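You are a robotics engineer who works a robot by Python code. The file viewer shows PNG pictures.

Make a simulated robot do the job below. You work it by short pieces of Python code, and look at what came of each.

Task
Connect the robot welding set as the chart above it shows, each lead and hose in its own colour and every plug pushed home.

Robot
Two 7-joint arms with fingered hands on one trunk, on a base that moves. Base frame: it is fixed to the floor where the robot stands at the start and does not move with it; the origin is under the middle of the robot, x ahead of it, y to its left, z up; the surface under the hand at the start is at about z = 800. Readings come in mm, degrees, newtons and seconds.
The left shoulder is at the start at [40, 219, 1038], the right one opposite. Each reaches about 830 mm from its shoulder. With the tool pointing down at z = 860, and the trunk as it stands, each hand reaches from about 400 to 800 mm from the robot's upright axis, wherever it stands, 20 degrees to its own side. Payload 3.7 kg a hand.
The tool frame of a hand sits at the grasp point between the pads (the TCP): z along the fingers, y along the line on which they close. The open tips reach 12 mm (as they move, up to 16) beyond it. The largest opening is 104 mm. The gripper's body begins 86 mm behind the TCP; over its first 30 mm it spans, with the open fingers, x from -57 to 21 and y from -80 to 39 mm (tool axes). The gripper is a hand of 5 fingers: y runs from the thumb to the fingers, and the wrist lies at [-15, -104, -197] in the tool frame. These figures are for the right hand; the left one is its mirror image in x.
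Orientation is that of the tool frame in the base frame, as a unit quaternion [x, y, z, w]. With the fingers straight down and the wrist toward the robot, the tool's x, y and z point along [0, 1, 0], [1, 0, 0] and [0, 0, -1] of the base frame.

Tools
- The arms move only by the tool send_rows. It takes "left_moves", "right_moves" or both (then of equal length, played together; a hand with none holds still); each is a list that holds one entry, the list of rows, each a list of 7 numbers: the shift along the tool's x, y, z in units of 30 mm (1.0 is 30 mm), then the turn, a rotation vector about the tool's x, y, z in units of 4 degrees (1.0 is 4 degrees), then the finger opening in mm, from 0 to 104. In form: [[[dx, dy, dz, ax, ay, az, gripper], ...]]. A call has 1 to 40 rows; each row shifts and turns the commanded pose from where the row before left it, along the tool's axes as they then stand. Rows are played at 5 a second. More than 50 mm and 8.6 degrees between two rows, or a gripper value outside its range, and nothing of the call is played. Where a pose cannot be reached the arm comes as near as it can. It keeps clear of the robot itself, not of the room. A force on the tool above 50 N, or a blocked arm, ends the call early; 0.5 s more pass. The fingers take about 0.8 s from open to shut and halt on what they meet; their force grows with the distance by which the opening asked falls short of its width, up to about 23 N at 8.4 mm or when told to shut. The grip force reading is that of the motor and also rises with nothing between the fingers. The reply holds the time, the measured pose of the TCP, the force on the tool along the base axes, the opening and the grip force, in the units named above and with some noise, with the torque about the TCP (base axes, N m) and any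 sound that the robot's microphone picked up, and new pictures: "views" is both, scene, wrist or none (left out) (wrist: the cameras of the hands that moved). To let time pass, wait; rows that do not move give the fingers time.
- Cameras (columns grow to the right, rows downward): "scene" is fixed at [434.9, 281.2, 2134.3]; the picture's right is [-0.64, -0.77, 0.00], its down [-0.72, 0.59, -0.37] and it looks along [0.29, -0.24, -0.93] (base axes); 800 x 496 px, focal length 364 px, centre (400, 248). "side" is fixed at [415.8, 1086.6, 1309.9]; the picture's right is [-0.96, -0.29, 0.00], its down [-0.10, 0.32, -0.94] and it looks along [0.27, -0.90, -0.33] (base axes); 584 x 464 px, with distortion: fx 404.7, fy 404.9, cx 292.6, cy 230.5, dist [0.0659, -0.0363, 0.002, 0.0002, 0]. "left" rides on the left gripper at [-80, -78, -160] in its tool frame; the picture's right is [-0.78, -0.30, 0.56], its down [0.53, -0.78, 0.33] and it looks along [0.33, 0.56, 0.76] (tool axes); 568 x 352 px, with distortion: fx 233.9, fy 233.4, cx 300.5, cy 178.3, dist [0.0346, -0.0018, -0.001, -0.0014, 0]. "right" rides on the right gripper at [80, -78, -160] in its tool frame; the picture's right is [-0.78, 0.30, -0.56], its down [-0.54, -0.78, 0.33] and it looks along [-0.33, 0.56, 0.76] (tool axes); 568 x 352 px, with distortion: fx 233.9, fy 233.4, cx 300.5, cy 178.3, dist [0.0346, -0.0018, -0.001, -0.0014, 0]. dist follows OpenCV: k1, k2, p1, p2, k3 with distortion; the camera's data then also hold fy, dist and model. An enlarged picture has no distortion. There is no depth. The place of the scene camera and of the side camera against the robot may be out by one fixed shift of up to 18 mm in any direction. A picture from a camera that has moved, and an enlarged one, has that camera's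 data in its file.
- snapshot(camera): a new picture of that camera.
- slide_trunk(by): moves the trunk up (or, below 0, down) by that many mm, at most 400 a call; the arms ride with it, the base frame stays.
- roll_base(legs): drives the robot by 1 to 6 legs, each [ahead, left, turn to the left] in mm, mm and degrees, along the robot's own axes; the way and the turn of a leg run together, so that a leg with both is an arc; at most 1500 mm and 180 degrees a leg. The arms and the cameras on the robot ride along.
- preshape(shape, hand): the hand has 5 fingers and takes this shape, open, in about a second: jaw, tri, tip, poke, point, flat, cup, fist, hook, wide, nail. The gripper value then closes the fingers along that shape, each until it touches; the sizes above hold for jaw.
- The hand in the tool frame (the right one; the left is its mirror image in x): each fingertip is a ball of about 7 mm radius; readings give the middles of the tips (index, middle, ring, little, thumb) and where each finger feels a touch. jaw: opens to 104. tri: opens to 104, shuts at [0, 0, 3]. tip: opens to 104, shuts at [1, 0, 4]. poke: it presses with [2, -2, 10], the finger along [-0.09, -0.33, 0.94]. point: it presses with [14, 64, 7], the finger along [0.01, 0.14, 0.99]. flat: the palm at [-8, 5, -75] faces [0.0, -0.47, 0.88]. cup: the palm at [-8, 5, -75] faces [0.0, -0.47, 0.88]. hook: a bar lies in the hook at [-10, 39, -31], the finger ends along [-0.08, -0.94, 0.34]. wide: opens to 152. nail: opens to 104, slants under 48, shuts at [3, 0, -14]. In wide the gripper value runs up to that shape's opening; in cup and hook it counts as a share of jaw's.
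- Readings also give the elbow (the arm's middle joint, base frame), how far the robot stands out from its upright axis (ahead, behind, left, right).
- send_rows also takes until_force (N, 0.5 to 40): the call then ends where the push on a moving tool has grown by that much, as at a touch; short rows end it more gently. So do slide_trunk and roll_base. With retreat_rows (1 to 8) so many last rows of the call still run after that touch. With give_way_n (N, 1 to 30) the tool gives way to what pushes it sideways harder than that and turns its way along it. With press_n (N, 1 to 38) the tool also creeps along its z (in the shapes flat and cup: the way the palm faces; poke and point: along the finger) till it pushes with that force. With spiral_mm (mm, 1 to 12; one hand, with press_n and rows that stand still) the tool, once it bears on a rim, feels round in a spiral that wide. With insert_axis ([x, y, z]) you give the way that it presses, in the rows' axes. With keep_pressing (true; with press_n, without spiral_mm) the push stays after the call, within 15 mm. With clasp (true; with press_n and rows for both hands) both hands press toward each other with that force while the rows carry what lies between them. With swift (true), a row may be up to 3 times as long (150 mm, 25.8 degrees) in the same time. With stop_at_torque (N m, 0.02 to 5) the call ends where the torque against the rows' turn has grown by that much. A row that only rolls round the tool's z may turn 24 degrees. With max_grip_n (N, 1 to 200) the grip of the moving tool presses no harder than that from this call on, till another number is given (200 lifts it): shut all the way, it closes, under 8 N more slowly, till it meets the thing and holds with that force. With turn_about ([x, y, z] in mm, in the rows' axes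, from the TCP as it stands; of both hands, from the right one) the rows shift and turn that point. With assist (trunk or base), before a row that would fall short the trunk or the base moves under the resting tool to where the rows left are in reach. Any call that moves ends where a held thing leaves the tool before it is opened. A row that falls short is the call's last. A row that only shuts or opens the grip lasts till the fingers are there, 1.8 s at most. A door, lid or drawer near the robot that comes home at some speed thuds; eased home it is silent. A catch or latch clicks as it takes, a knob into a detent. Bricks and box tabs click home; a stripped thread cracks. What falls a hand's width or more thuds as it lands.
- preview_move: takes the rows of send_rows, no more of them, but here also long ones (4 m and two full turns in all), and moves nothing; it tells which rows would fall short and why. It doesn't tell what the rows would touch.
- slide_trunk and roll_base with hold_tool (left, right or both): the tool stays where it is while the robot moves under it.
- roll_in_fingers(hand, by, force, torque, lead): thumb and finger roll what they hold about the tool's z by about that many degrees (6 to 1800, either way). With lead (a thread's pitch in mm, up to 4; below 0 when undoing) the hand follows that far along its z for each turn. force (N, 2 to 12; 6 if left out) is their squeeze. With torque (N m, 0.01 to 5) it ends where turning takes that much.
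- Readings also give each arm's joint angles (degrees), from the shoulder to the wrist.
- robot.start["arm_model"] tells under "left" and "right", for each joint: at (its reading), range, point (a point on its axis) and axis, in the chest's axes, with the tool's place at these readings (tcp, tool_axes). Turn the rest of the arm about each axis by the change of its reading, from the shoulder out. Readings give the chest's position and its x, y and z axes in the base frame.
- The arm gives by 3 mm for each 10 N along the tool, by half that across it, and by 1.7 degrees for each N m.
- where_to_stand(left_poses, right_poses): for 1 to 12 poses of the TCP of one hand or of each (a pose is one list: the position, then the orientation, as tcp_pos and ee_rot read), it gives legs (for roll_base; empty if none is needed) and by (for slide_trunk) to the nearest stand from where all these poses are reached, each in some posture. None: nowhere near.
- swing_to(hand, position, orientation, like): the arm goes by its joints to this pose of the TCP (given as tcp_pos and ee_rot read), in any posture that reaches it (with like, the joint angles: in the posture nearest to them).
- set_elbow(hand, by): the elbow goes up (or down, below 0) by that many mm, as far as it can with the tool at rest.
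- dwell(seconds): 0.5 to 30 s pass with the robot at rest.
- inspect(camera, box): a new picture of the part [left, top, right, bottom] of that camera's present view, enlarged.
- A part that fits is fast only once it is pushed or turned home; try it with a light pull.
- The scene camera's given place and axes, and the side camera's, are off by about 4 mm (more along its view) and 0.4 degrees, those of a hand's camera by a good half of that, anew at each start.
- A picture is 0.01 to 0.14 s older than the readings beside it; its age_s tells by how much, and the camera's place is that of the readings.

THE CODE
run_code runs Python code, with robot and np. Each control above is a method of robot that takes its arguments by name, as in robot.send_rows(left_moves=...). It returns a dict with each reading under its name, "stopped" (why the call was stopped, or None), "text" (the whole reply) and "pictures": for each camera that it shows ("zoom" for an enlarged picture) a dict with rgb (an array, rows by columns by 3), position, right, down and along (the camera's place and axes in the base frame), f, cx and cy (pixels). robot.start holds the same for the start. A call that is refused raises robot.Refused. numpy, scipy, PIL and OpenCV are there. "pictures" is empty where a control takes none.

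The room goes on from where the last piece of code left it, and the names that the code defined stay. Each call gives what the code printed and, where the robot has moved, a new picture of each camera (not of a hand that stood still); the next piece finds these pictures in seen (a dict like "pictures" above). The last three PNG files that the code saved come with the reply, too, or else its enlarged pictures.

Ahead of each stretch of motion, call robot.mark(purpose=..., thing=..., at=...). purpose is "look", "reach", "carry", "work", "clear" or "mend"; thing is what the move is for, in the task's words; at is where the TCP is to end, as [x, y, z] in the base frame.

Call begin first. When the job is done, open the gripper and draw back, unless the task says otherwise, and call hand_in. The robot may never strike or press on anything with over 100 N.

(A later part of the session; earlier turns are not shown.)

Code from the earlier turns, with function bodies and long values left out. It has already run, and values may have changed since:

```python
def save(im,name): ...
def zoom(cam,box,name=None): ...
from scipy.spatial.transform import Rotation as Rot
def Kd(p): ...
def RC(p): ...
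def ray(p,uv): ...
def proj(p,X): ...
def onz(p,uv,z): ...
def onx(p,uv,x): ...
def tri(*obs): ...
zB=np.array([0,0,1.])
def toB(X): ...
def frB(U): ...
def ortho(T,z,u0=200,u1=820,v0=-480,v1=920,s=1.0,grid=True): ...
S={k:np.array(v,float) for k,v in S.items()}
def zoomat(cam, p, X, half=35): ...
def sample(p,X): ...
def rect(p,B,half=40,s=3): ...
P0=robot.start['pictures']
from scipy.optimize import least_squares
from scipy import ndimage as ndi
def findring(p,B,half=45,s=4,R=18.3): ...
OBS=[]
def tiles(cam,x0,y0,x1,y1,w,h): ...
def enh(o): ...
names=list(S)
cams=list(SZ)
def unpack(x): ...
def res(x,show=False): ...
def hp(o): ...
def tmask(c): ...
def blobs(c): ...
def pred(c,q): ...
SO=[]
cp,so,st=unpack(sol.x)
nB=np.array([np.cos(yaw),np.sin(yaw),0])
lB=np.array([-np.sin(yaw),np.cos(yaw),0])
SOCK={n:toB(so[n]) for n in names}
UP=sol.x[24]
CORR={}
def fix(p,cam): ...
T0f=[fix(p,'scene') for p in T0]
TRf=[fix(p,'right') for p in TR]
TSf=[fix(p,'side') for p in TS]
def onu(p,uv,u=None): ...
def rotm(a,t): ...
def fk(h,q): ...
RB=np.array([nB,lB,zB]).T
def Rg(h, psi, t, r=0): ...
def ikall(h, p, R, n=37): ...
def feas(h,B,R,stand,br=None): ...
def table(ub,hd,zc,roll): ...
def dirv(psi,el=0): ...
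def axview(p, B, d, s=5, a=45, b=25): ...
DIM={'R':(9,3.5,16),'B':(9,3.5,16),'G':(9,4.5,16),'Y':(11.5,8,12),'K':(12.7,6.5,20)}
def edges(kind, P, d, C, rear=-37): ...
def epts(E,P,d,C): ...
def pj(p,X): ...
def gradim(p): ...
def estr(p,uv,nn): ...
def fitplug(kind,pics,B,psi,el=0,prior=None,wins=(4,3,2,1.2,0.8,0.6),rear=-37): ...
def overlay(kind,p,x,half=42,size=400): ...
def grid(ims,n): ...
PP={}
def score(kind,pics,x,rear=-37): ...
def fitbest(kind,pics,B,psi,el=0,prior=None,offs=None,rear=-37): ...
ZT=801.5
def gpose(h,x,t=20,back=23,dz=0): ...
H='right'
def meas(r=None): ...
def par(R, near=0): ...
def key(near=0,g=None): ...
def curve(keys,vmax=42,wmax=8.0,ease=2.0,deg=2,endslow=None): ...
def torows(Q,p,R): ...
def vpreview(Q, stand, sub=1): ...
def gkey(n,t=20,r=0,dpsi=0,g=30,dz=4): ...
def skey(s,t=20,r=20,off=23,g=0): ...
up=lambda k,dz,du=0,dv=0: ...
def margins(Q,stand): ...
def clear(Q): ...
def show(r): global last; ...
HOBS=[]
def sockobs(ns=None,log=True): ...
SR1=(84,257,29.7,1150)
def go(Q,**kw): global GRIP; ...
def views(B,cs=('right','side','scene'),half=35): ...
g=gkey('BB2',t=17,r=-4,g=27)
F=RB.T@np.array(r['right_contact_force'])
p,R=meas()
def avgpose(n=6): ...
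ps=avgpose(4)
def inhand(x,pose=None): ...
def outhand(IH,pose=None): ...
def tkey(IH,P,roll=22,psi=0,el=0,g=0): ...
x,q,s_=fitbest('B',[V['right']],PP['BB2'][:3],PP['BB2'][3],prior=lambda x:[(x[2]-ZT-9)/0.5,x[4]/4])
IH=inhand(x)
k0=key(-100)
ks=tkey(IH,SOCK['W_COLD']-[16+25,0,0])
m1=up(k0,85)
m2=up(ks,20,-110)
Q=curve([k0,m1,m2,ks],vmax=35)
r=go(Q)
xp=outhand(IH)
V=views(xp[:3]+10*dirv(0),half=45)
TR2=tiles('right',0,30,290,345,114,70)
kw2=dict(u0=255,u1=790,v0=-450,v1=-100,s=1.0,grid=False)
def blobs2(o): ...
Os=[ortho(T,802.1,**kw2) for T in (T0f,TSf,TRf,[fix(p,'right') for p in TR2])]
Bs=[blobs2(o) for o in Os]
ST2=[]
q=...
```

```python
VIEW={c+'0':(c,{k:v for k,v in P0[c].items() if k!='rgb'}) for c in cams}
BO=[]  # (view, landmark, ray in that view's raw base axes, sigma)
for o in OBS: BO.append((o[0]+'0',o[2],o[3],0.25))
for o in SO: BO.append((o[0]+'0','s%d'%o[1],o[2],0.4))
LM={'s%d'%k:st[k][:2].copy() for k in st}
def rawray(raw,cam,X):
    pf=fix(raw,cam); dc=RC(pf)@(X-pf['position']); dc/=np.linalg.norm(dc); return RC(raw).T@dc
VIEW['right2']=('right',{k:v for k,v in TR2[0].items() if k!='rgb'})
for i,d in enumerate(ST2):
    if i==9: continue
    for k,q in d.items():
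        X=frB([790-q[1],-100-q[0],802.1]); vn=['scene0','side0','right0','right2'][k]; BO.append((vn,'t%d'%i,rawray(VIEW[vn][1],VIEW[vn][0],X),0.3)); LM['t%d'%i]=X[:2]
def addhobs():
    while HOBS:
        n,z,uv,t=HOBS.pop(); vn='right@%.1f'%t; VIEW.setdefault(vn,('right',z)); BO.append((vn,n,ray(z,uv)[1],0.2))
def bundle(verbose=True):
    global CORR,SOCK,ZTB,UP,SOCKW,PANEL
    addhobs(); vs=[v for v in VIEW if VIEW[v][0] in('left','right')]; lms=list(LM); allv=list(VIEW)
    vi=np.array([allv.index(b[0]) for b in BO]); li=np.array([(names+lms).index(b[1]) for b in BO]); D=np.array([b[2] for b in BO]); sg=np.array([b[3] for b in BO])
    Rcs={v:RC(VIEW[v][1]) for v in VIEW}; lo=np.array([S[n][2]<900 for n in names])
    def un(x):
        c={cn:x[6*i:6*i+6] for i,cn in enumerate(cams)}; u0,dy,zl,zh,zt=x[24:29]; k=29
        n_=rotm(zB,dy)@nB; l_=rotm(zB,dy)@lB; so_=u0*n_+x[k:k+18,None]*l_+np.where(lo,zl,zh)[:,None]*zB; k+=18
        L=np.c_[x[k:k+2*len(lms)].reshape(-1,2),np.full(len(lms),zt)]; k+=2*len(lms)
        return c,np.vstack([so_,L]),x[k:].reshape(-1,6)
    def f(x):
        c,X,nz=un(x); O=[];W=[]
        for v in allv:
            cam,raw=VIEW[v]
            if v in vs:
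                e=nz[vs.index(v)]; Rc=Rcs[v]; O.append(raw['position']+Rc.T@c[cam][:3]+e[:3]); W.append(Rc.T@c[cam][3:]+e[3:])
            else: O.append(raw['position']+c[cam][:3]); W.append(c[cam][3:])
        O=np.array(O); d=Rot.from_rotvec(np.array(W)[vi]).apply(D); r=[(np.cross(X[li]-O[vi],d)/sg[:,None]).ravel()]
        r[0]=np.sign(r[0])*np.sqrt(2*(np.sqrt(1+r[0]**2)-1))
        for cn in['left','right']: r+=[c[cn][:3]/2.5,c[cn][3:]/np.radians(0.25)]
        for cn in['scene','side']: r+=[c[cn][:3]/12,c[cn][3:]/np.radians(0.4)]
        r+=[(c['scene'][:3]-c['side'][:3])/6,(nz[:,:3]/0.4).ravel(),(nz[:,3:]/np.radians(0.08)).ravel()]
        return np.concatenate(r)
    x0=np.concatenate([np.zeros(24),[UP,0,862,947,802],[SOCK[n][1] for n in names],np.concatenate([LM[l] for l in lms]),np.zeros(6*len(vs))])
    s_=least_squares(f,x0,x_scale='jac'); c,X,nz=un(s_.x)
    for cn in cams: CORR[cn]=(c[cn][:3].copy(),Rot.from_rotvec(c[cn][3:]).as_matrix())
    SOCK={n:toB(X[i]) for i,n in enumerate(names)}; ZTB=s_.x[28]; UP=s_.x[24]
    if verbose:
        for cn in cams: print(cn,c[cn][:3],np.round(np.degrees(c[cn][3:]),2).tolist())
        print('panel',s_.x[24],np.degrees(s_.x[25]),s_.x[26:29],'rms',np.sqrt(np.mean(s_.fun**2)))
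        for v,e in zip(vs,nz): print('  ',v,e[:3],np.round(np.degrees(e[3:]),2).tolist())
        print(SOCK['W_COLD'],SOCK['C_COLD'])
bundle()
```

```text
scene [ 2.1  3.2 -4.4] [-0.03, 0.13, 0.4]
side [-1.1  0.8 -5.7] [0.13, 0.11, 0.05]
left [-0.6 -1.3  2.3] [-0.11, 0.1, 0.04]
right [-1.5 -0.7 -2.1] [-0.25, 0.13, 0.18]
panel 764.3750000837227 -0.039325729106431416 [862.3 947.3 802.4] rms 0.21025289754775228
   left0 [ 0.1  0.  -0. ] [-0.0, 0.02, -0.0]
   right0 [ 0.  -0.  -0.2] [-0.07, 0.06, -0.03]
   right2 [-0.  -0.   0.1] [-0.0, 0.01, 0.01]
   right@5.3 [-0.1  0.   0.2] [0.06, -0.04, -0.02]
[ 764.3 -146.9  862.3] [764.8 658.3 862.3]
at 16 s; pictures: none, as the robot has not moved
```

```python
ZT=802.0
def lying(kind,x,cs=('right','side'),offs=None):
    V=views(x[:3]-10*dirv(x[3]),cs=cs,half=40); r_=DIM[kind][0]
    xn,q,s_=fitbest(kind,list(V.values()),x[:3],x[3],prior=lambda y:[(y[2]-ZT-r_)/1.0,y[4]/3],offs=offs); print('plug',xn,q,s_)
    save(grid([overlay(kind,V[c],xn,half=50) for c in V],len(V)),'ov.png'); return xn
PP['BB2']=lying('B',PP['BB2'])
g=gkey('BB2',t=12,r=-4,g=28); g[2]=821
robot.mark(purpose='mend',thing='blue hose plug',at=frB(up(g,-9)[:3]).tolist())
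k0=key(-100,g=28); r=go(curve([k0,up(g,10),g],vmax=8,ease=1))
Q=[up(g,-2.5*i) for i in range(1,7)]
r=go(Q,until_force=3); p,R=meas(); print('tips',np.array(r['right_fingertips'])@R.T+p)
```

```text
plug [ 476.3 -243.3  811.1 -103.2   -0.4] (150, 152) 2.79
t 17.7 stopped: None | tcp [ 480.9 -220.6  820.6] [-103.4   12.1   -3.9] | F [ 0.  -0.1 -0.3] | w 26.2 g 0.0 | q [ 57.  98. -93.  79. -73.  98.  23.]
   > right joints allow a turn about the tool's z of: [300.0, -310.0]
t 19.3 stopped: stopped in row 5 (right hand): the force on the tool changed by as much as was asked; the commanded pose now lies on the row's line, as far along as the tool got | tcp [ 482.  -220.8  812.5] [-103.3   11.7   -3.9] | F [-0.4  0.2  1.3] | w 27.1 g 0.0 | q [ 56.  98. -94.  78. -73.  96.  22.]
   > right_touch: [-, -, -, -, [-6.3, -23.4, 11.0]]
   > right joints allow a turn about the tool's z of: [300.0, -310.0]
   > stopped in row 5 (right hand): the force on the tool changed by as much as was asked; the commanded pose now lies on the row's line, as far along as the tool got
tips [[ 458.8 -225.4  811.8]
 [ 463.4 -209.2  808.4]
 [ 500.6 -188.2  860.5]
 [ 503.6 -175.8  864.7]
 [ 503.2 -226.2  807.5]]
at 19 s; pictures: scene, right, side, ov.png
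```

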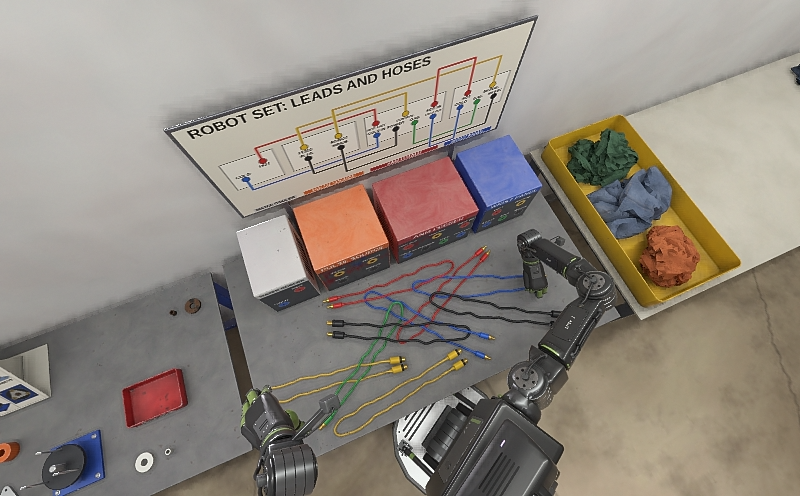

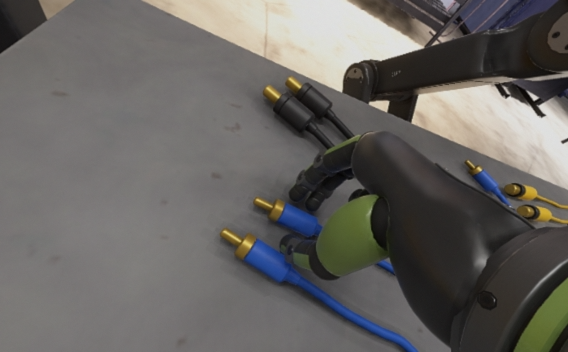

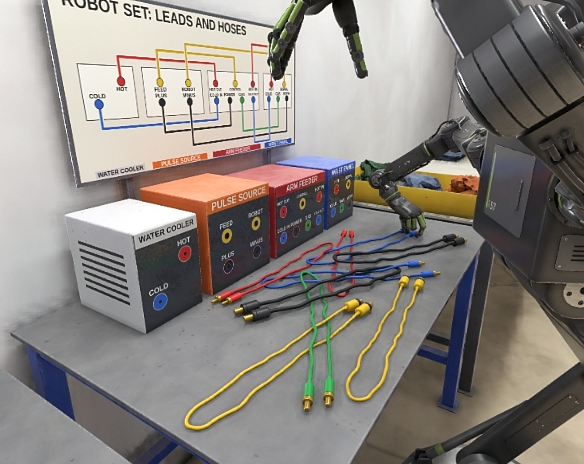

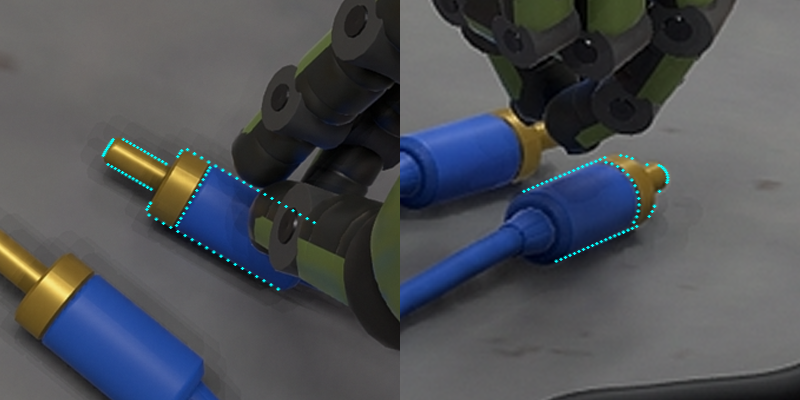

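```python
k=key(-100,g=28); k[2]=810.5; k[5]=-1; k[:2]=g[:2]
k2=k.copy(); k2[6]=0
r=go([k,k2]); p,R=meas(); print('tips',np.array(r['right_fingertips'])@R.T+p, r['right_fingertips'])
# bench height from touch goes into the fit
import inspect as _i
ZTOUCH=799.5
_b=bundle
def bundle(verbose=True):
    global CORR,SOCK,ZTB,UP
    addhobs(); vs=[v for v in VIEW if VIEW[v][0] in('left','right')]; lms=list(LM); allv=list(VIEW)
    vi=np.array([allv.index(b[0]) for b in BO]); li=np.array([(names+lms).index(b[1]) for b in BO]); D=np.array([b[2] for b in BO]); sg=np.array([b[3] for b in BO])
    Rcs={v:RC(VIEW[v][1]) for v in VIEW}; lo=np.array([S[n][2]<900 for n in names])
    def un(x):
        c={cn:x[6*i:6*i+6] for i,cn in enumerate(cams)}; u0,dy,zl,zh,zt=x[24:29]; k=29
        n_=rotm(zB,dy)@nB; l_=rotm(zB,dy)@lB; so_=u0*n_+x[k:k+18,None]*l_+np.where(lo,zl,zh)[:,None]*zB; k+=18
        L=np.c_[x[k:k+2*len(lms)].reshape(-1,2),np.full(len(lms),zt)]; k+=2*len(lms)
        return c,np.vstack([so_,L]),x[k:].reshape(-1,6)
    def f(x):
        c,X,nz=un(x); O=[];W=[]
        for v in allv:
            cam,raw=VIEW[v]
            if v in vs:
                e=nz[vs.index(v)]; Rc=Rcs[v]; O.append(raw['position']+Rc.T@c[cam][:3]+e[:3]); W.append(Rc.T@c[cam][3:]+e[3:])
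            else: O.append(raw['position']+c[cam][:3]); W.append(c[cam][3:])
        O=np.array(O); d=Rot.from_rotvec(np.array(W)[vi]).apply(D); r=[(np.cross(X[li]-O[vi],d)/sg[:,None]).ravel()]
        r[0]=np.sign(r[0])*np.sqrt(2*(np.sqrt(1+r[0]**2)-1))
        for cn in['left','right']: r+=[c[cn][:3]/2.5,c[cn][3:]/np.radians(0.25)]
        for cn in['scene','side']: r+=[c[cn][:3]/12,c[cn][3:]/np.radians(0.4)]
        r+=[(c['scene'][:3]-c['side'][:3])/6,(nz[:,:3]/0.4).ravel(),(nz[:,3:]/np.radians(0.08)).ravel(),[(x[28]-ZTOUCH)/0.4]]
        return np.concatenate(r)
    x0=np.concatenate([np.zeros(24),[UP,0,860,945,800],[SOCK[n][1] for n in names],np.concatenate([LM[l] for l in lms]),np.zeros(6*len(vs))])
    s_=least_squares(f,x0,x_scale='jac'); c,X,nz=un(s_.x)
    for cn in cams: CORR[cn]=(c[cn][:3].copy(),Rot.from_rotvec(c[cn][3:]).as_matrix())
    SOCK={n:toB(X[i]) for i,n in enumerate(names)}; ZTB=s_.x[28]; UP=s_.x[24]
    if verbose:
        for cn in cams: print(cn,c[cn][:3],np.round(np.degrees(c[cn][3:]),2).tolist())
        print('panel',s_.x[24],np.degrees(s_.x[25]),s_.x[26:29],'rms',np.sqrt(np.mean(s_.fun**2)))
        for v,e in zip(vs,nz): print('  ',v,e[:3],np.round(np.degrees(e[3:]),2).tolist())
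        print(SOCK['W_COLD'],SOCK['C_COLD'])
bundle(); ZT=799.5
x=PP['BB2'].copy(); x[2]=808.5; x=lying('B',x); IH=inhand(x); print(IH[0],np.round(IH[1],3).tolist())
```

```text
t 20.2 stopped: None | tcp [ 480.4 -221.2  813.3] [-103.2   12.    -1.5] | F [-2.8  0.3  4. ] | w 13.2 g 0.0 | q [ 56.  99. -94.  81. -73.  94.  23.]
   > right_touch: [[8.8, 7.2, 4.6], [-12.9, 11.8, 10.1], -, -, [0.4, -9.8, 2.6]]
   > right joints allow a turn about the tool's z of: [300.0, -150.0]
tips [[ 465.6 -228.5  810.4]
 [ 467.5 -209.9  807.8]
 [ 497.  -187.9  861.5]
 [ 499.9 -175.3  865.6]
 [ 496.3 -225.2  809.2]] [[9.6, 12.6, 5.3], [-9.1, 14.9, 4.1], [-25.4, -7.3, -54.9], [-37.1, -7.1, -61.6], [-0.5, -16.5, 3.6]]
scene [ 2.1  3.1 -6.3] [-0.03, 0.13, 0.39]
side [-1.   1.2 -8.1] [0.14, 0.11, 0.04]
left [ 0.7 -0.7  3.9] [-0.12, 0.12, 0.06]
right [-2.6  0.3 -0.3] [-0.26, 0.13, 0.18]
panel 764.5154480406065 -0.05078697734691904 [859.6 944.7 799.6] rms 0.21816590618706905
   left0 [ 0.1  0.  -0.1] [-0.0, 0.02, -0.0]
   right0 [ 0.  -0.1 -0.2] [-0.07, 0.06, -0.03]
   right2 [-0.  -0.  -0.1] [-0.0, -0.01, 0.02]
   right@5.3 [-0.1  0.1  0.2] [0.07, -0.05, -0.02]
[ 764.4 -147.4  859.6] [765.1 658.3 859.6]
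plug [ 475.6 -243.4  804.7 -103.5   -6.7] (122, 135) 2.31
[20.4 -0.7 13.1] [0.947, 0.002, 0.321]
at 20 s; pictures: scene, right, side, ov.png
```

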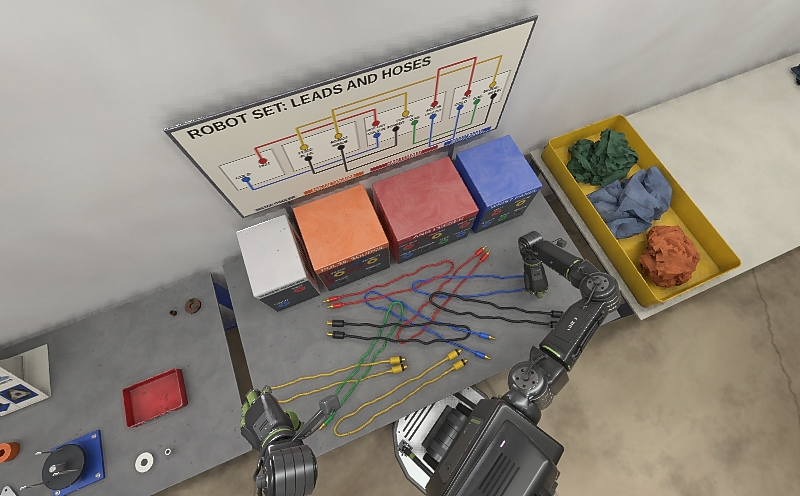

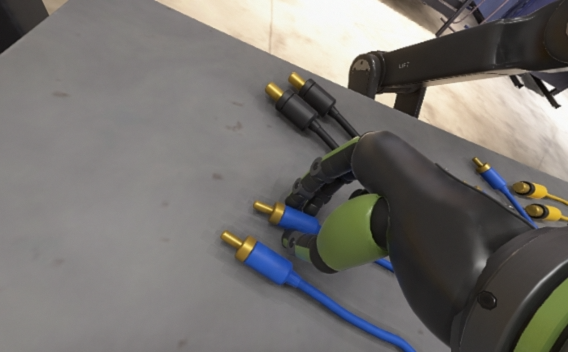

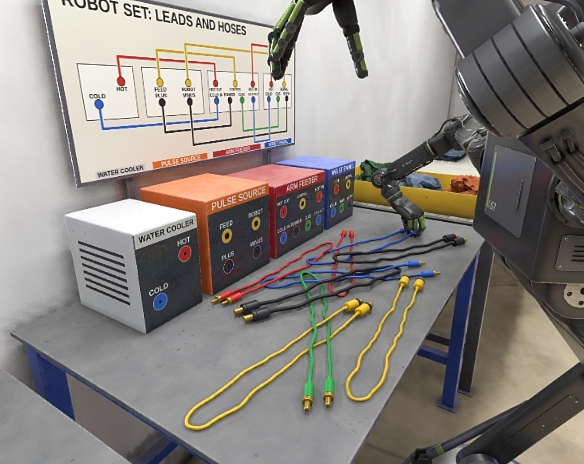

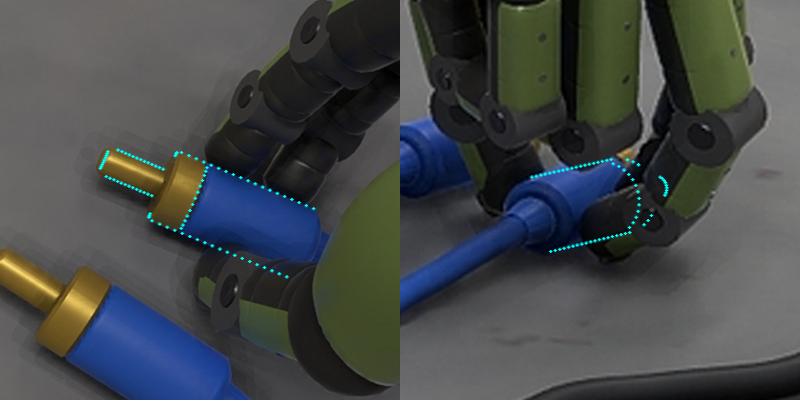

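```python
r=show(robot.dwell(seconds=0.5)); p,R=meas(); print('tips',np.array(r['right_fingertips'])@R.T+p, r['right_fingertips'])
x=PP['BB2'].copy(); x[2]=808.5; x=lying('B',x,cs=('right',)); IH=inhand(x); print(IH[0],np.round(IH[1],3).tolist())
```

```text
t 20.7 stopped: None | tcp [ 480.7 -221.4  812.8] [-103.2   12.    -1.5] | F [-1.  -0.1  3.3] | w 11.9 g 23.1 | q [ 56.  99. -94.  81. -73.  94.  23.]
   > right_mean force: [-0.75, 0.87, 3.76]
   > right_touch: [[8.7, 7.0, 3.8], [-9.4, 8.8, 5.0], -, -, [0.1, -9.0, 1.6]]
tips [[ 467.8 -228.2  811.2]
 [ 469.3 -211.2  808.3]
 [ 497.8 -187.6  863.6]
 [ 501.  -176.5  868.4]
 [ 493.3 -225.5  809.5]] [[9.0, 11.0, 3.8], [-8.1, 13.3, 3.2], [-25.4, -7.5, -57.5], [-35.7, -8.0, -64.7], [0.5, -13.3, 3.1]]
plug [ 477.6 -244.7  808.1 -100.7   -2.5] (84, 85) 2.68
[22.  -2.4  9.4] [0.967, -0.046, 0.249]
at 21 s; pictures: scene, side, ov.png
```

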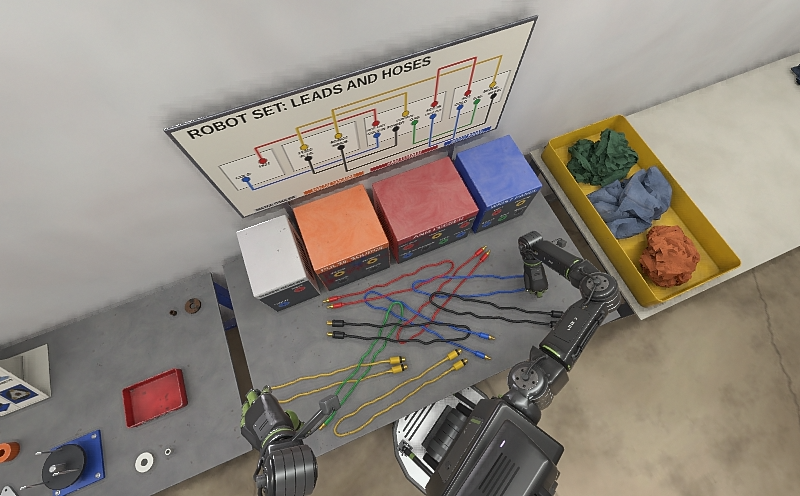

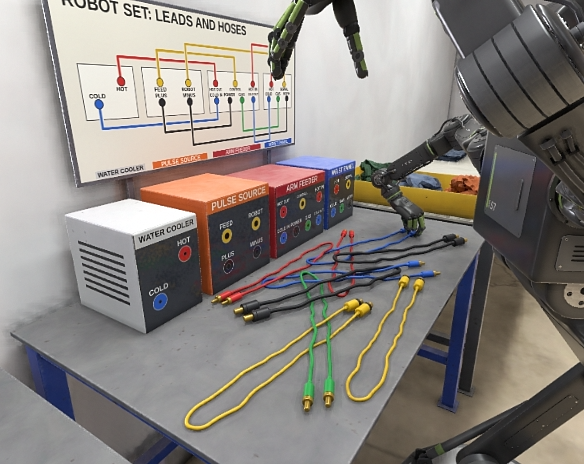

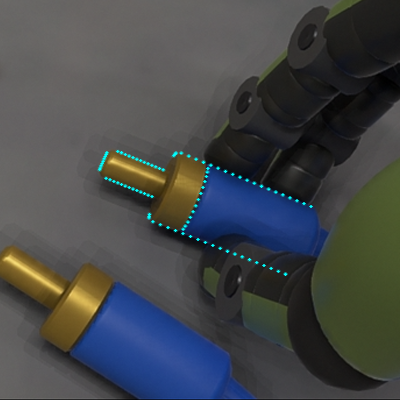

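```python
ks=tkey(IH,SOCK['W_COLD']-[16+25,0,0])
robot.mark(purpose='carry',thing='blue hose plug',at=frB(ks[:3]).tolist())
k0=key(-100,g=0); r=go(curve([k0,up(k0,20)],vmax=10,ease=1)); print(r['right_fingertips'])
def held(kind,IH,cs=('right','side'),offs=None,name='ov.png',half=45):
    xp=outhand(IH); V=views(xp[:3]-5*dirv(xp[3],xp[4]),cs=cs,half=36); pose=meas()
    def pr(x):
        P,d=inhand(x,pose); c=P-d*P[0]/d[0]; return [(c[1]+0.5)/1.0,(c[2]-3.5)/3]
    x,q,s_=fitbest(kind,list(V.values()),xp[:3],xp[3],xp[4],prior=pr,offs=offs or [(0,0,0),(0,0,3),(0,0,-3),(3,0,0),(-3,0,0)],rear=-14)
    P,d=inhand(x,pose); print('held',x,q,s_,'in hand',P,'pitch %.1f yaw %.1f'%(np.degrees(np.arctan2(d[2],d[0])),np.degrees(np.arcsin(d[1]))),'mid',P-d*P[0]/d[0])
    save(grid([overlay(kind,V[c],x,half=half) for c in V],len(V)),name); return x,(P,d),V
x,IH1,V=held('B',IH)
```

```text
t 21.8 stopped: None | tcp [ 482.6 -220.9  833.5] [-103.3   11.9   -1.2] | F [ 0.4 -0.4 -1. ] | w 10.6 g 23.1 | q [ 56. 101. -91.  83. -74.  97.  24.]
   > right_touch: [[6.8, 7.7, 4.1], [-9.0, 7.7, 3.2], -, -, [0.5, -9.9, 1.9]]
   > right joints allow a turn about the tool's z of: [300.0, -310.0]
[[8.1, 11.9, 4.6], [-8.1, 13.3, 3.2], [-24.5, -6.0, -64.0], [-36.4, -6.0, -70.0], [-0.5, -13.1, 3.3]]
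held [ 477.2 -243.9  826.3 -100.9   -2.5] (92, 97) 2.4 in hand [21.5 -0.2 11.9] pitch 14.3 yaw -2.5 mid [0.  0.8 6.4]
at 22 s; pictures: scene, right, side, ov.png
```

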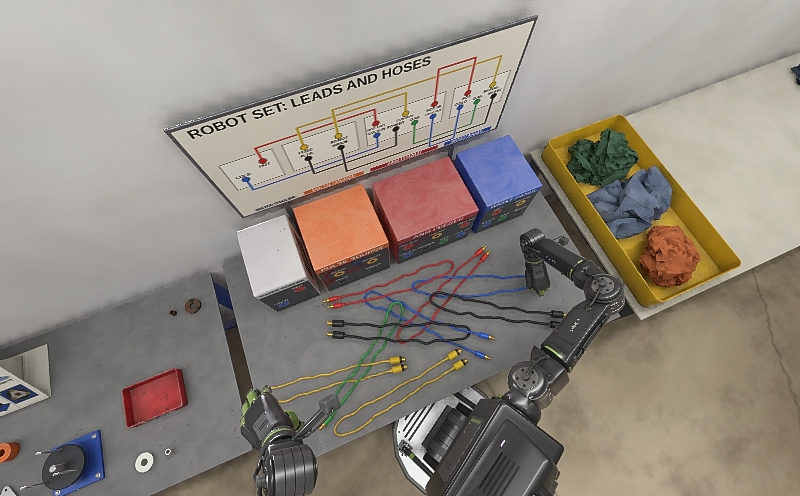

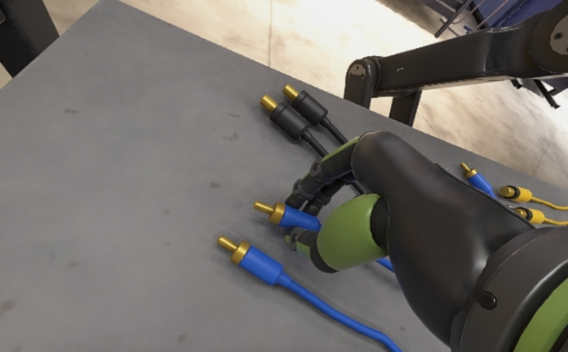

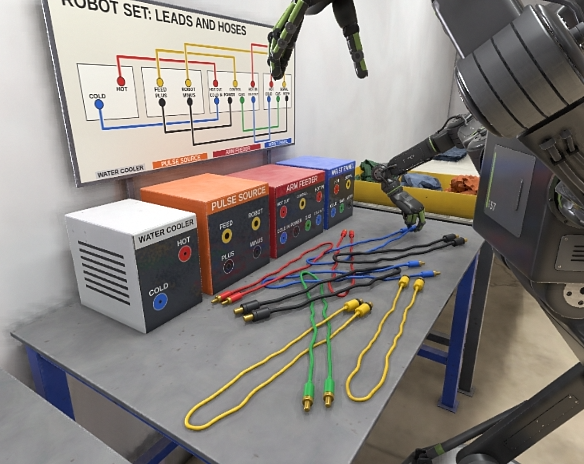

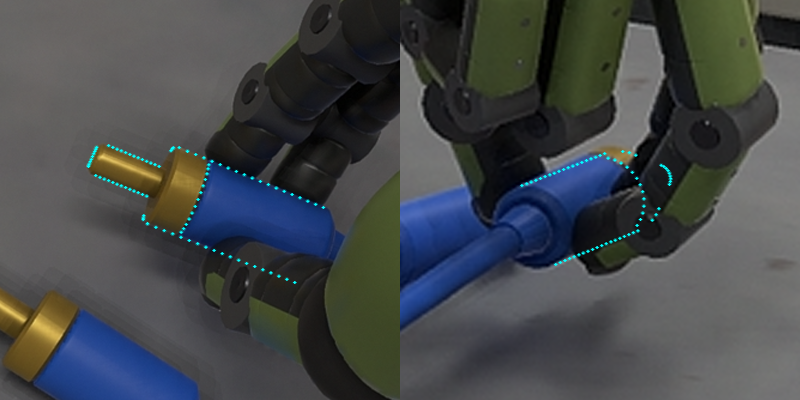

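```python
IH=(np.array([22,-1.5,7.0]),np.array([np.cos(np.radians(11)),-0.04,np.sin(np.radians(11))])); IH=(IH[0],IH[1]/np.linalg.norm(IH[1]))
k0=key(-100,g=0); ks=tkey(IH,SOCK['W_COLD']-[16+25,0,0],roll=25); print(ks)
m1=up(k0,60); m1[3]+=15; m2=up(ks,20,-110); m2[3]=-15
Q=curve([k0,m1,m2,ks],vmax=35); print(len(Q),clear(Q),clear([up(ks,0,41)]),margins(Q,SR1))
r=go(Q); print(r['right_fingertips'])
x,IH1,V=held('B',IH,cs=('right','side','scene'))
```

```text
[ 700.4 -149.1  861.8   -2.5    9.9   24.9    0. ]
16 (8.6, 15, 0) (7.1, 0, 0) [35, 38, 41, 38, 38, 36, 35, 33, 32, 33, 34, 37, 40, 45, 48, 49]
t 25.5 stopped: None | tcp [ 698.2 -148.1  860.6] [-2.6 10.  24.9] | F [-0.1  0.4 -0.1] | w 10.0 g 22.9 | q [  61.   96.  -78.   84. -100.   71.  -60.]
   > right_touch: [[8.7, 7.4, 4.1], [-8.8, 8.9, 3.9], -, -, [0.3, -8.7, 3.4]]
   > right joints allow a turn about the tool's z of: [70.0, -60.0]
[[10.2, 11.0, 4.6], [-8.1, 13.3, 3.2], [-26.4, -4.9, -65.8], [-36.9, -4.8, -71.4], [0.2, -13.7, 2.8]]
held [ 722.9 -145.4  856.1    0.2   -0.5] (157, 181) 2.8 in hand [23.2 -1.6  9.8] pitch 11.6 yaw -2.3 mid [ 0.  -0.6  5.1]
at 25 s; pictures: scene, right, side, ov.png
```

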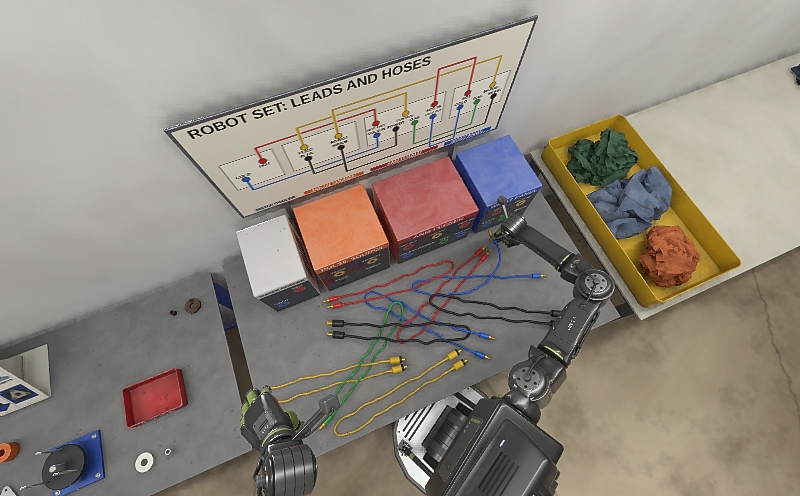

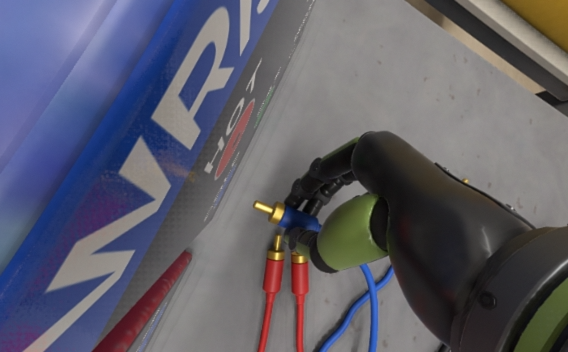

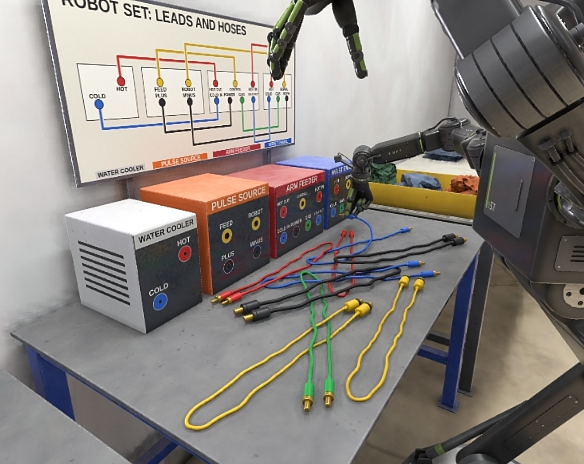

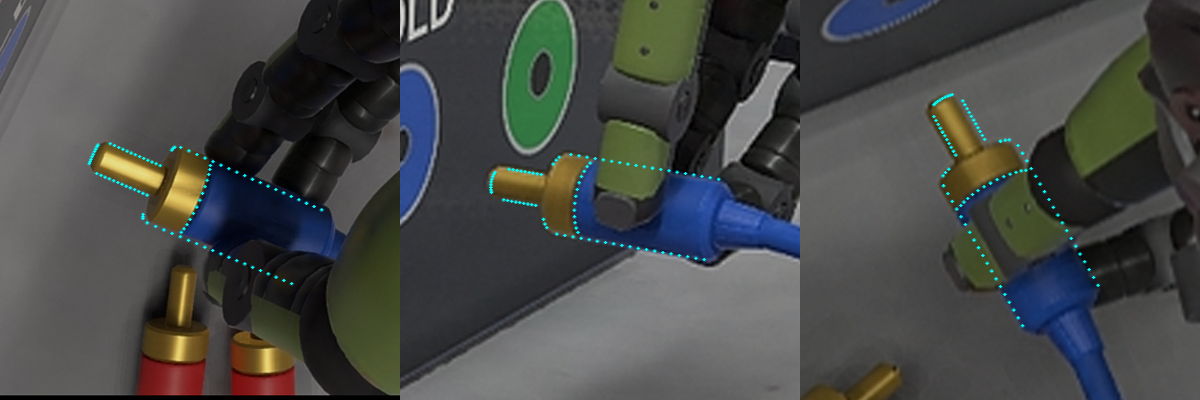

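```python
IH=IH1
ks=tkey(IH,SOCK['W_COLD']-[16+3,0,0],roll=25); k0=key(0,g=0)
mid=ks.copy(); mid[0]=k0[0]+10
robot.mark(purpose='work',thing='blue hose plug into wrist panel COLD',at=frB(up(ks,0,19)[:3]).tolist())
r=go(curve([k0,mid,ks],vmax=10,ease=1))
x,IH1,V=held('B',IH,cs=('right','side','scene'),offs=[(0,0,0)]); print('tip - socket',x[:3]+16*dirv(x[3],x[4])-SOCK['W_COLD'])
p,R=meas(); z=zoomat('side',fix(P0['side'],'side'),frB(p+R@[60,-80,-130]),110); save(z['rgb'],'cam.png')
```

```text
t 26.7 stopped: None | tcp [ 720.5 -150.6  864.1] [-2.1 10.3 24.7] | F [-0.1  0.1 -0.8] | w 10.0 g 22.5 | q [  62.   92.  -76.   78. -101.   72.  -64.]
   > right_touch: [[10.1, 7.3, 4.7], [-10.3, 7.6, 3.5], -, -, [-0.1, -8.5, 3.3]]
   > right joints allow a turn about the tool's z of: [60.0, -60.0]
held [ 744.8 -146.6  859.9   -0.3   -0.7] (115, 118) 2.04 in hand [22.6 -2.7 10.1] pitch 11.8 yaw -1.4 mid [ 0.  -2.2  5.4]
tip - socket [-3.6  0.8  0.1]
at 27 s; pictures: scene, right, side, ov.png, cam.png
```

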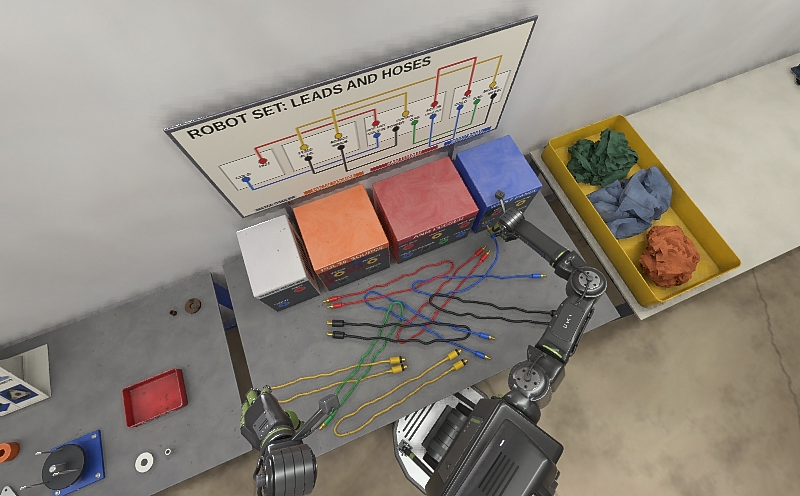

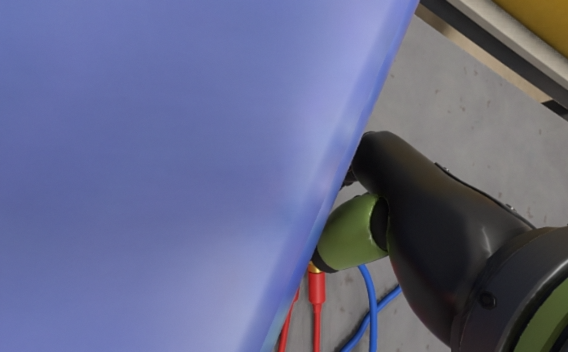

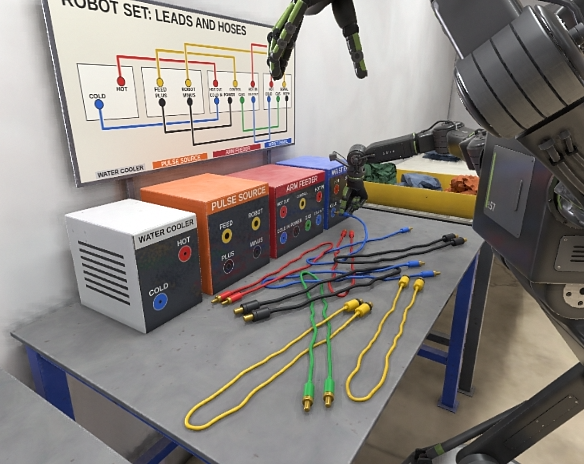

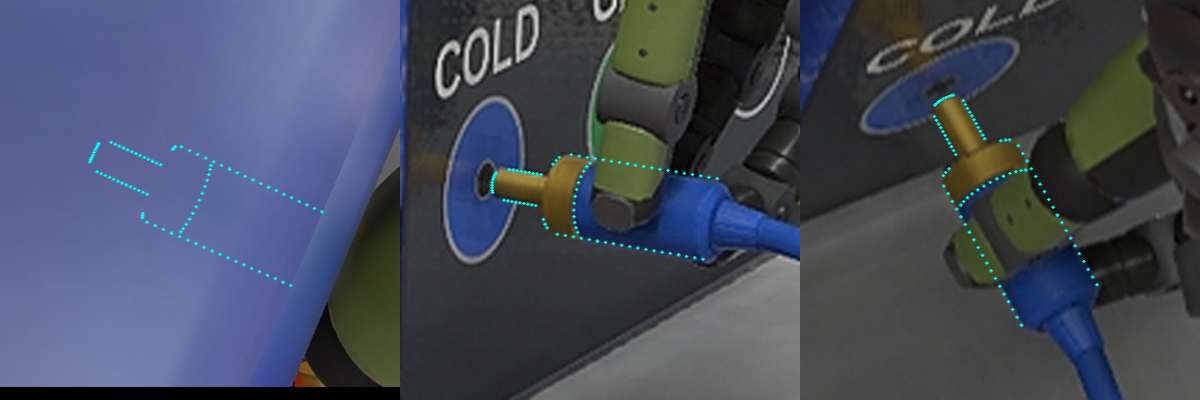

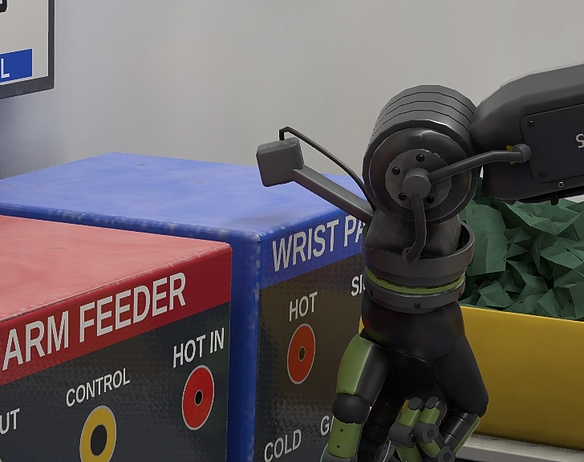

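```python
k0=key(0,g=0); a=up(k0,-0.1,2,-0.8)
Q=[a]+[up(a,0,3*i) for i in range(1,8)]
r=go(Q,until_force=8); print(r['right_fingertips'])
def seated(kind,s,cs=('side','scene'),x0=None):
    B=SOCK[s]; V=views(B-[10,0,0],cs=cs,half=36)
    save(grid([overlay(kind,V[c],np.array([*B,0,0]),half=45) for c in V],len(V)),'ov.png'); return V
V=seated('B','W_COLD'); print(outhand(IH1)-[*SOCK['W_COLD'],0,0])
```

```text
t 28.8 stopped: stopped in row 8 (right hand): the force on the tool changed by as much as was asked; the commanded pose now lies on the row's line, as far along as the tool got | tcp [ 735.5 -149.2  863.1] [-2.  10.2 24.7] | F [-1.2  0.1  1. ] | w 10.6 g 22.8 | q [  62.   89.  -75.   73. -101.   73.  -66.]
   > right_touch: [[5.6, 8.4, 3.8], [-10.2, 8.3, 2.2], -, -, [-0.4, -8.6, 3.0]]
   > right joints allow a turn about the tool's z of: [50.0, -60.0]
   > stopped in row 8 (right hand): the force on the tool changed by as much as was asked; the commanded pose now lies on the row's line, as far along as the tool got
[[5.2, 11.3, 4.0], [-9.6, 12.0, 2.8], [-24.5, -3.8, -65.2], [-36.9, -4.8, -71.4], [-0.6, -14.6, 2.2]]
[-4.6  2.3 -0.8 -0.2 -0.8]
at 29 s; pictures: scene, right, side, ov.png
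```

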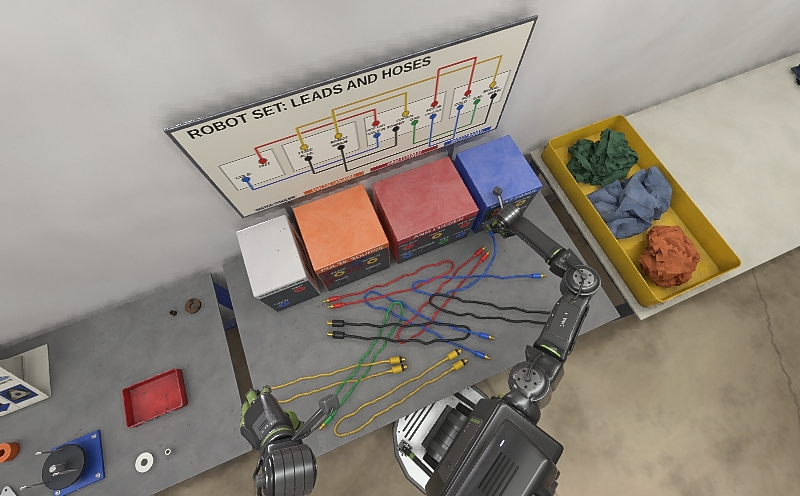

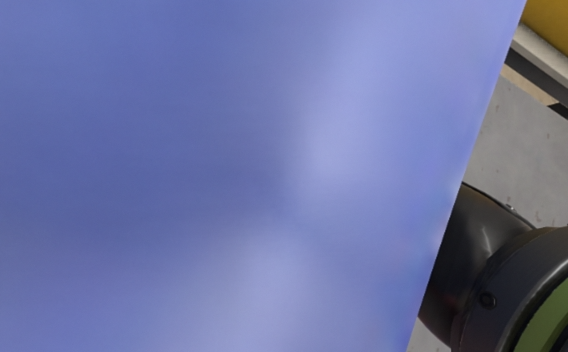

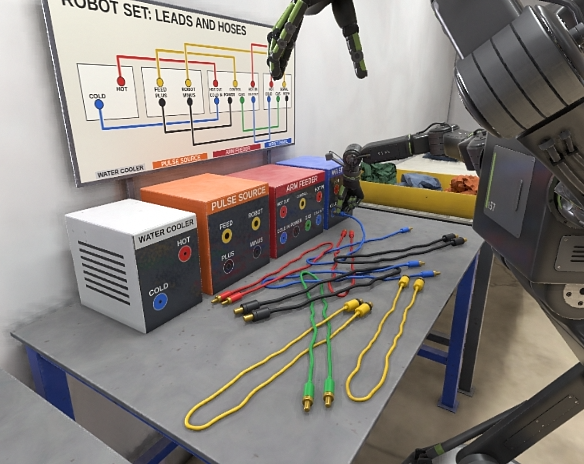

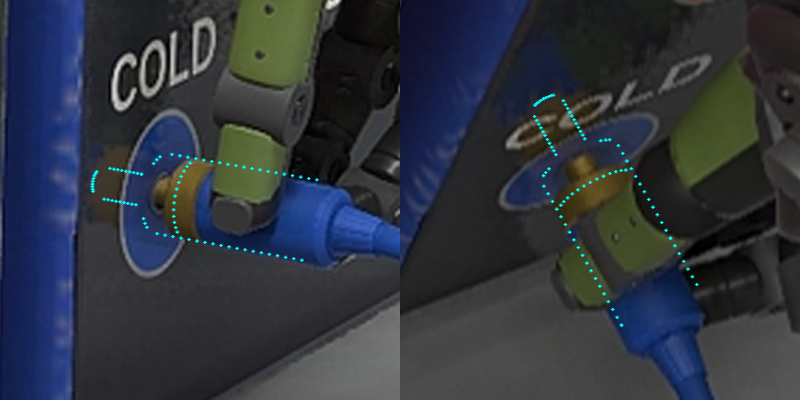

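```python
k0=key(0,g=0)
r=go([up(k0,0,2*i) for i in range(1,9)],until_force=20); print(r['right_fingertips']); print(r['text'])
V=seated('B','W_COLD')
```

```text
t 30.9 stopped: None | tcp [ 743.3 -151.1  864.5] [-2.6  9.6 24.7] | F [-17.4   0.5   1.4] | w 10.3 g 22.8 | q [  62.   87.  -74.   69. -102.   74.  -68.]
   > right_touch: [[5.3, 7.0, 4.3], [-9.9, 8.0, 2.2], -, -, [-6.7, -8.6, 2.0]]
   > right joints allow a turn about the tool's z of: [40.0, -60.0]
[[4.9, 11.1, 4.3], [-9.6, 12.0, 2.8], [-24.5, -3.8, -65.2], [-36.9, -4.8, -71.4], [-6.4, -14.2, 2.5]]
time: 30.9
left_tcp_pos: [554.4, 482.8, 1323.3]
left_ee_rot: [0.62, 0.785, 0.0, 0.001]
left_contact_force: [0.4, -1.0, 0.0]
left_ft_torque: [-0.01, 0.0, 0.04]
left_gripper_width: 103.8
left_grasp_force: 0.0
left_shape: jaw
left_fingertips: [[-6.0, 58.3, 3.6], [10.6, 58.9, 4.4], [28.1, 59.7, -0.4], [43.4, 57.1, -19.1], [0.4, -59.1, 2.0]]
left_joint angles: [122.2, 30.6, -61.8, 83.2, 82.3, -114.9, 49.9]
left_elbow: [332.6, 639.5, 1313.3]
right_tcp_pos: [670.8, -354.0, 864.5]
right_ee_rot: [0.957, -0.178, 0.116, -0.197]
right_contact_force: [-16.6, 5.4, 1.4]
right_ft_torque: [0.01, 0.11, -0.04]
right_gripper_width: 10.3
right_grasp_force: 22.8
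right_shape: tri
right_fingertips: [[4.9, 11.1, 4.3], [-9.6, 12.0, 2.8], [-24.5, -3.8, -65.2], [-36.9, -4.8, -71.4], [-6.4, -14.2, 2.5]]
right_touch: [[5.3, 7.0, 4.3], [-9.9, 8.0, 2.2], -, -, [-6.7, -8.6, 2.0]]
right_joint angles: [62.5, 86.9, -74.5, 68.8, -101.6, 74.3, -67.9]
right_elbow: [343.1, -277.2, 1139.1]
right joints allow a turn about the tool's z of: [40.0, -60.0]
trunk travel left (down, up): [-390.0, 82.0]
robot x, y, heading: [156.2, 221.3, 13.4]
stands out: [529.0, 352.0, 443.0, 747.0]
chest position: [149.2, 223.8, 1152.6]
chest axes: [[0.9729, 0.2311, 0.0013], [-0.2311, 0.9729, 0.0002], [-0.0012, -0.0005, 1.0]]
at 31 s; pictures: scene, right, left, side, ov.png
```

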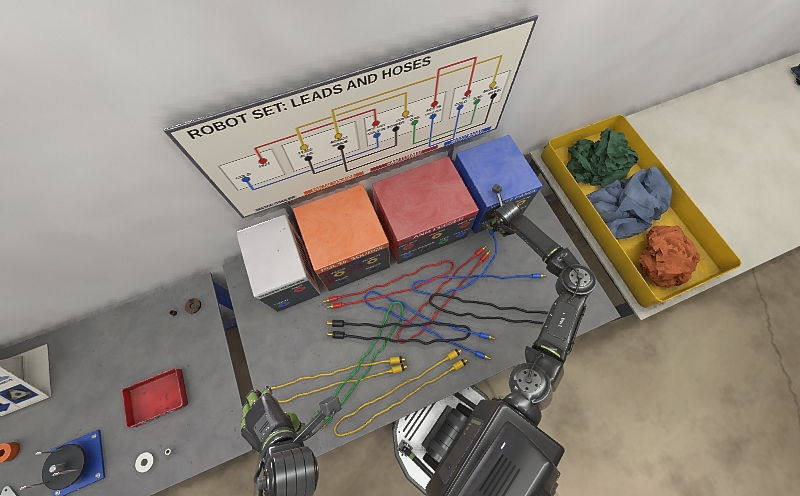

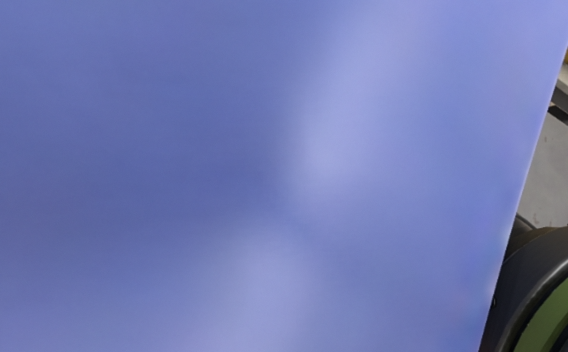

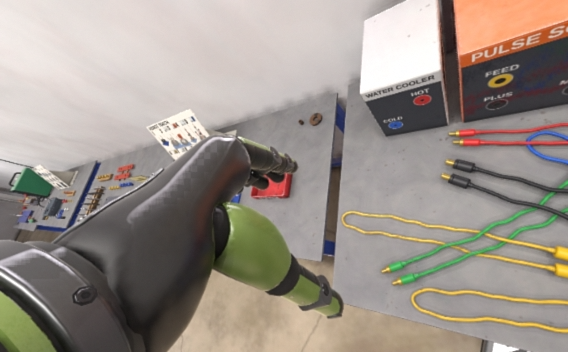

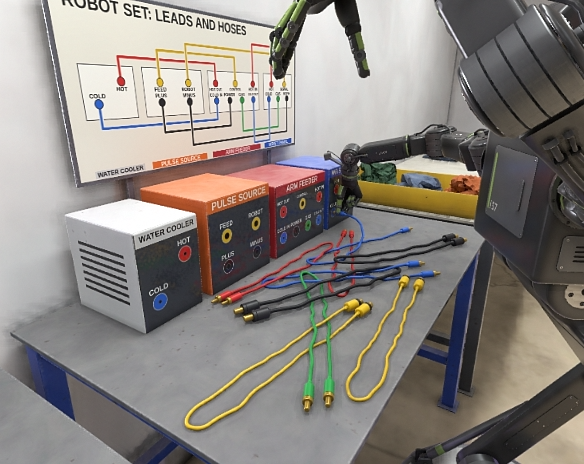

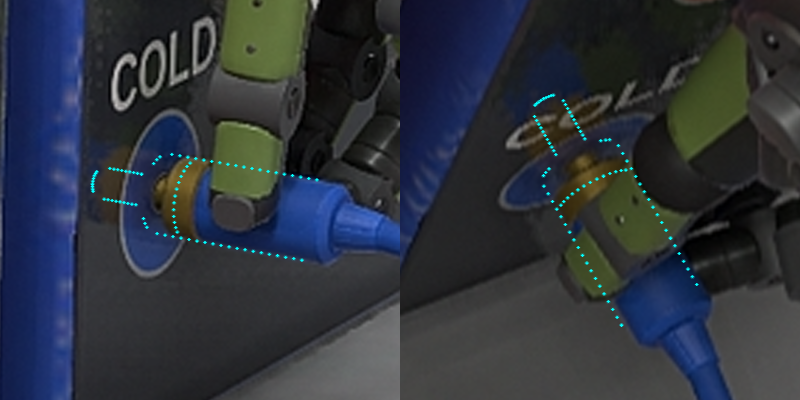

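```python
def depth(kind,s,cs=('side','scene'),name='ov.png'):
    B=SOCK[s]; V=views(B-[15,0,0],cs=cs,half=36); r_=DIM[kind][0]; gs=np.arange(-2,18,0.2); sc_=[]
    for g_ in gs:
        t=0
        for p in V.values():
            P=frB(B-[g_,0,0]); d=nB; C=p['position']
            E=np.array([(-8,r_,a,1) for a in np.radians(np.arange(-60,61,8))]+[(0,r_-0.2,a,1) for a in np.radians(np.arange(-60,61,8))])
            X,T=epts(E,P,d,C); uv=pj(p,X); tt=pj(p,X+T*0.2)-uv; tt/=np.linalg.norm(tt,axis=1)[:,None]
            t+=np.sqrt(np.clip(estr(p,uv[:,None],np.stack([-tt[:,1],tt[:,0]],1)),0,12)).mean()
        sc_.append(t)
    g_=gs[int(np.argmax(sc_))]; print(s,'gap %.1f'%g_,'score %.2f'%(max(sc_)/len(V)))
    ims=[axview(V[c],B-[20,0,0],dirv(0),s=7,a=42,b=22) for c in V]
    for im in ims: im[:40,62*7]=(0,255,255); im[-40:,62*7]=(0,255,255)
    if name: save(np.hstack(ims),name)
    return g_
depth('B','W_COLD')
```

```text
W_COLD gap 4.8 score 2.78
at 31 s; pictures: ov.png
```

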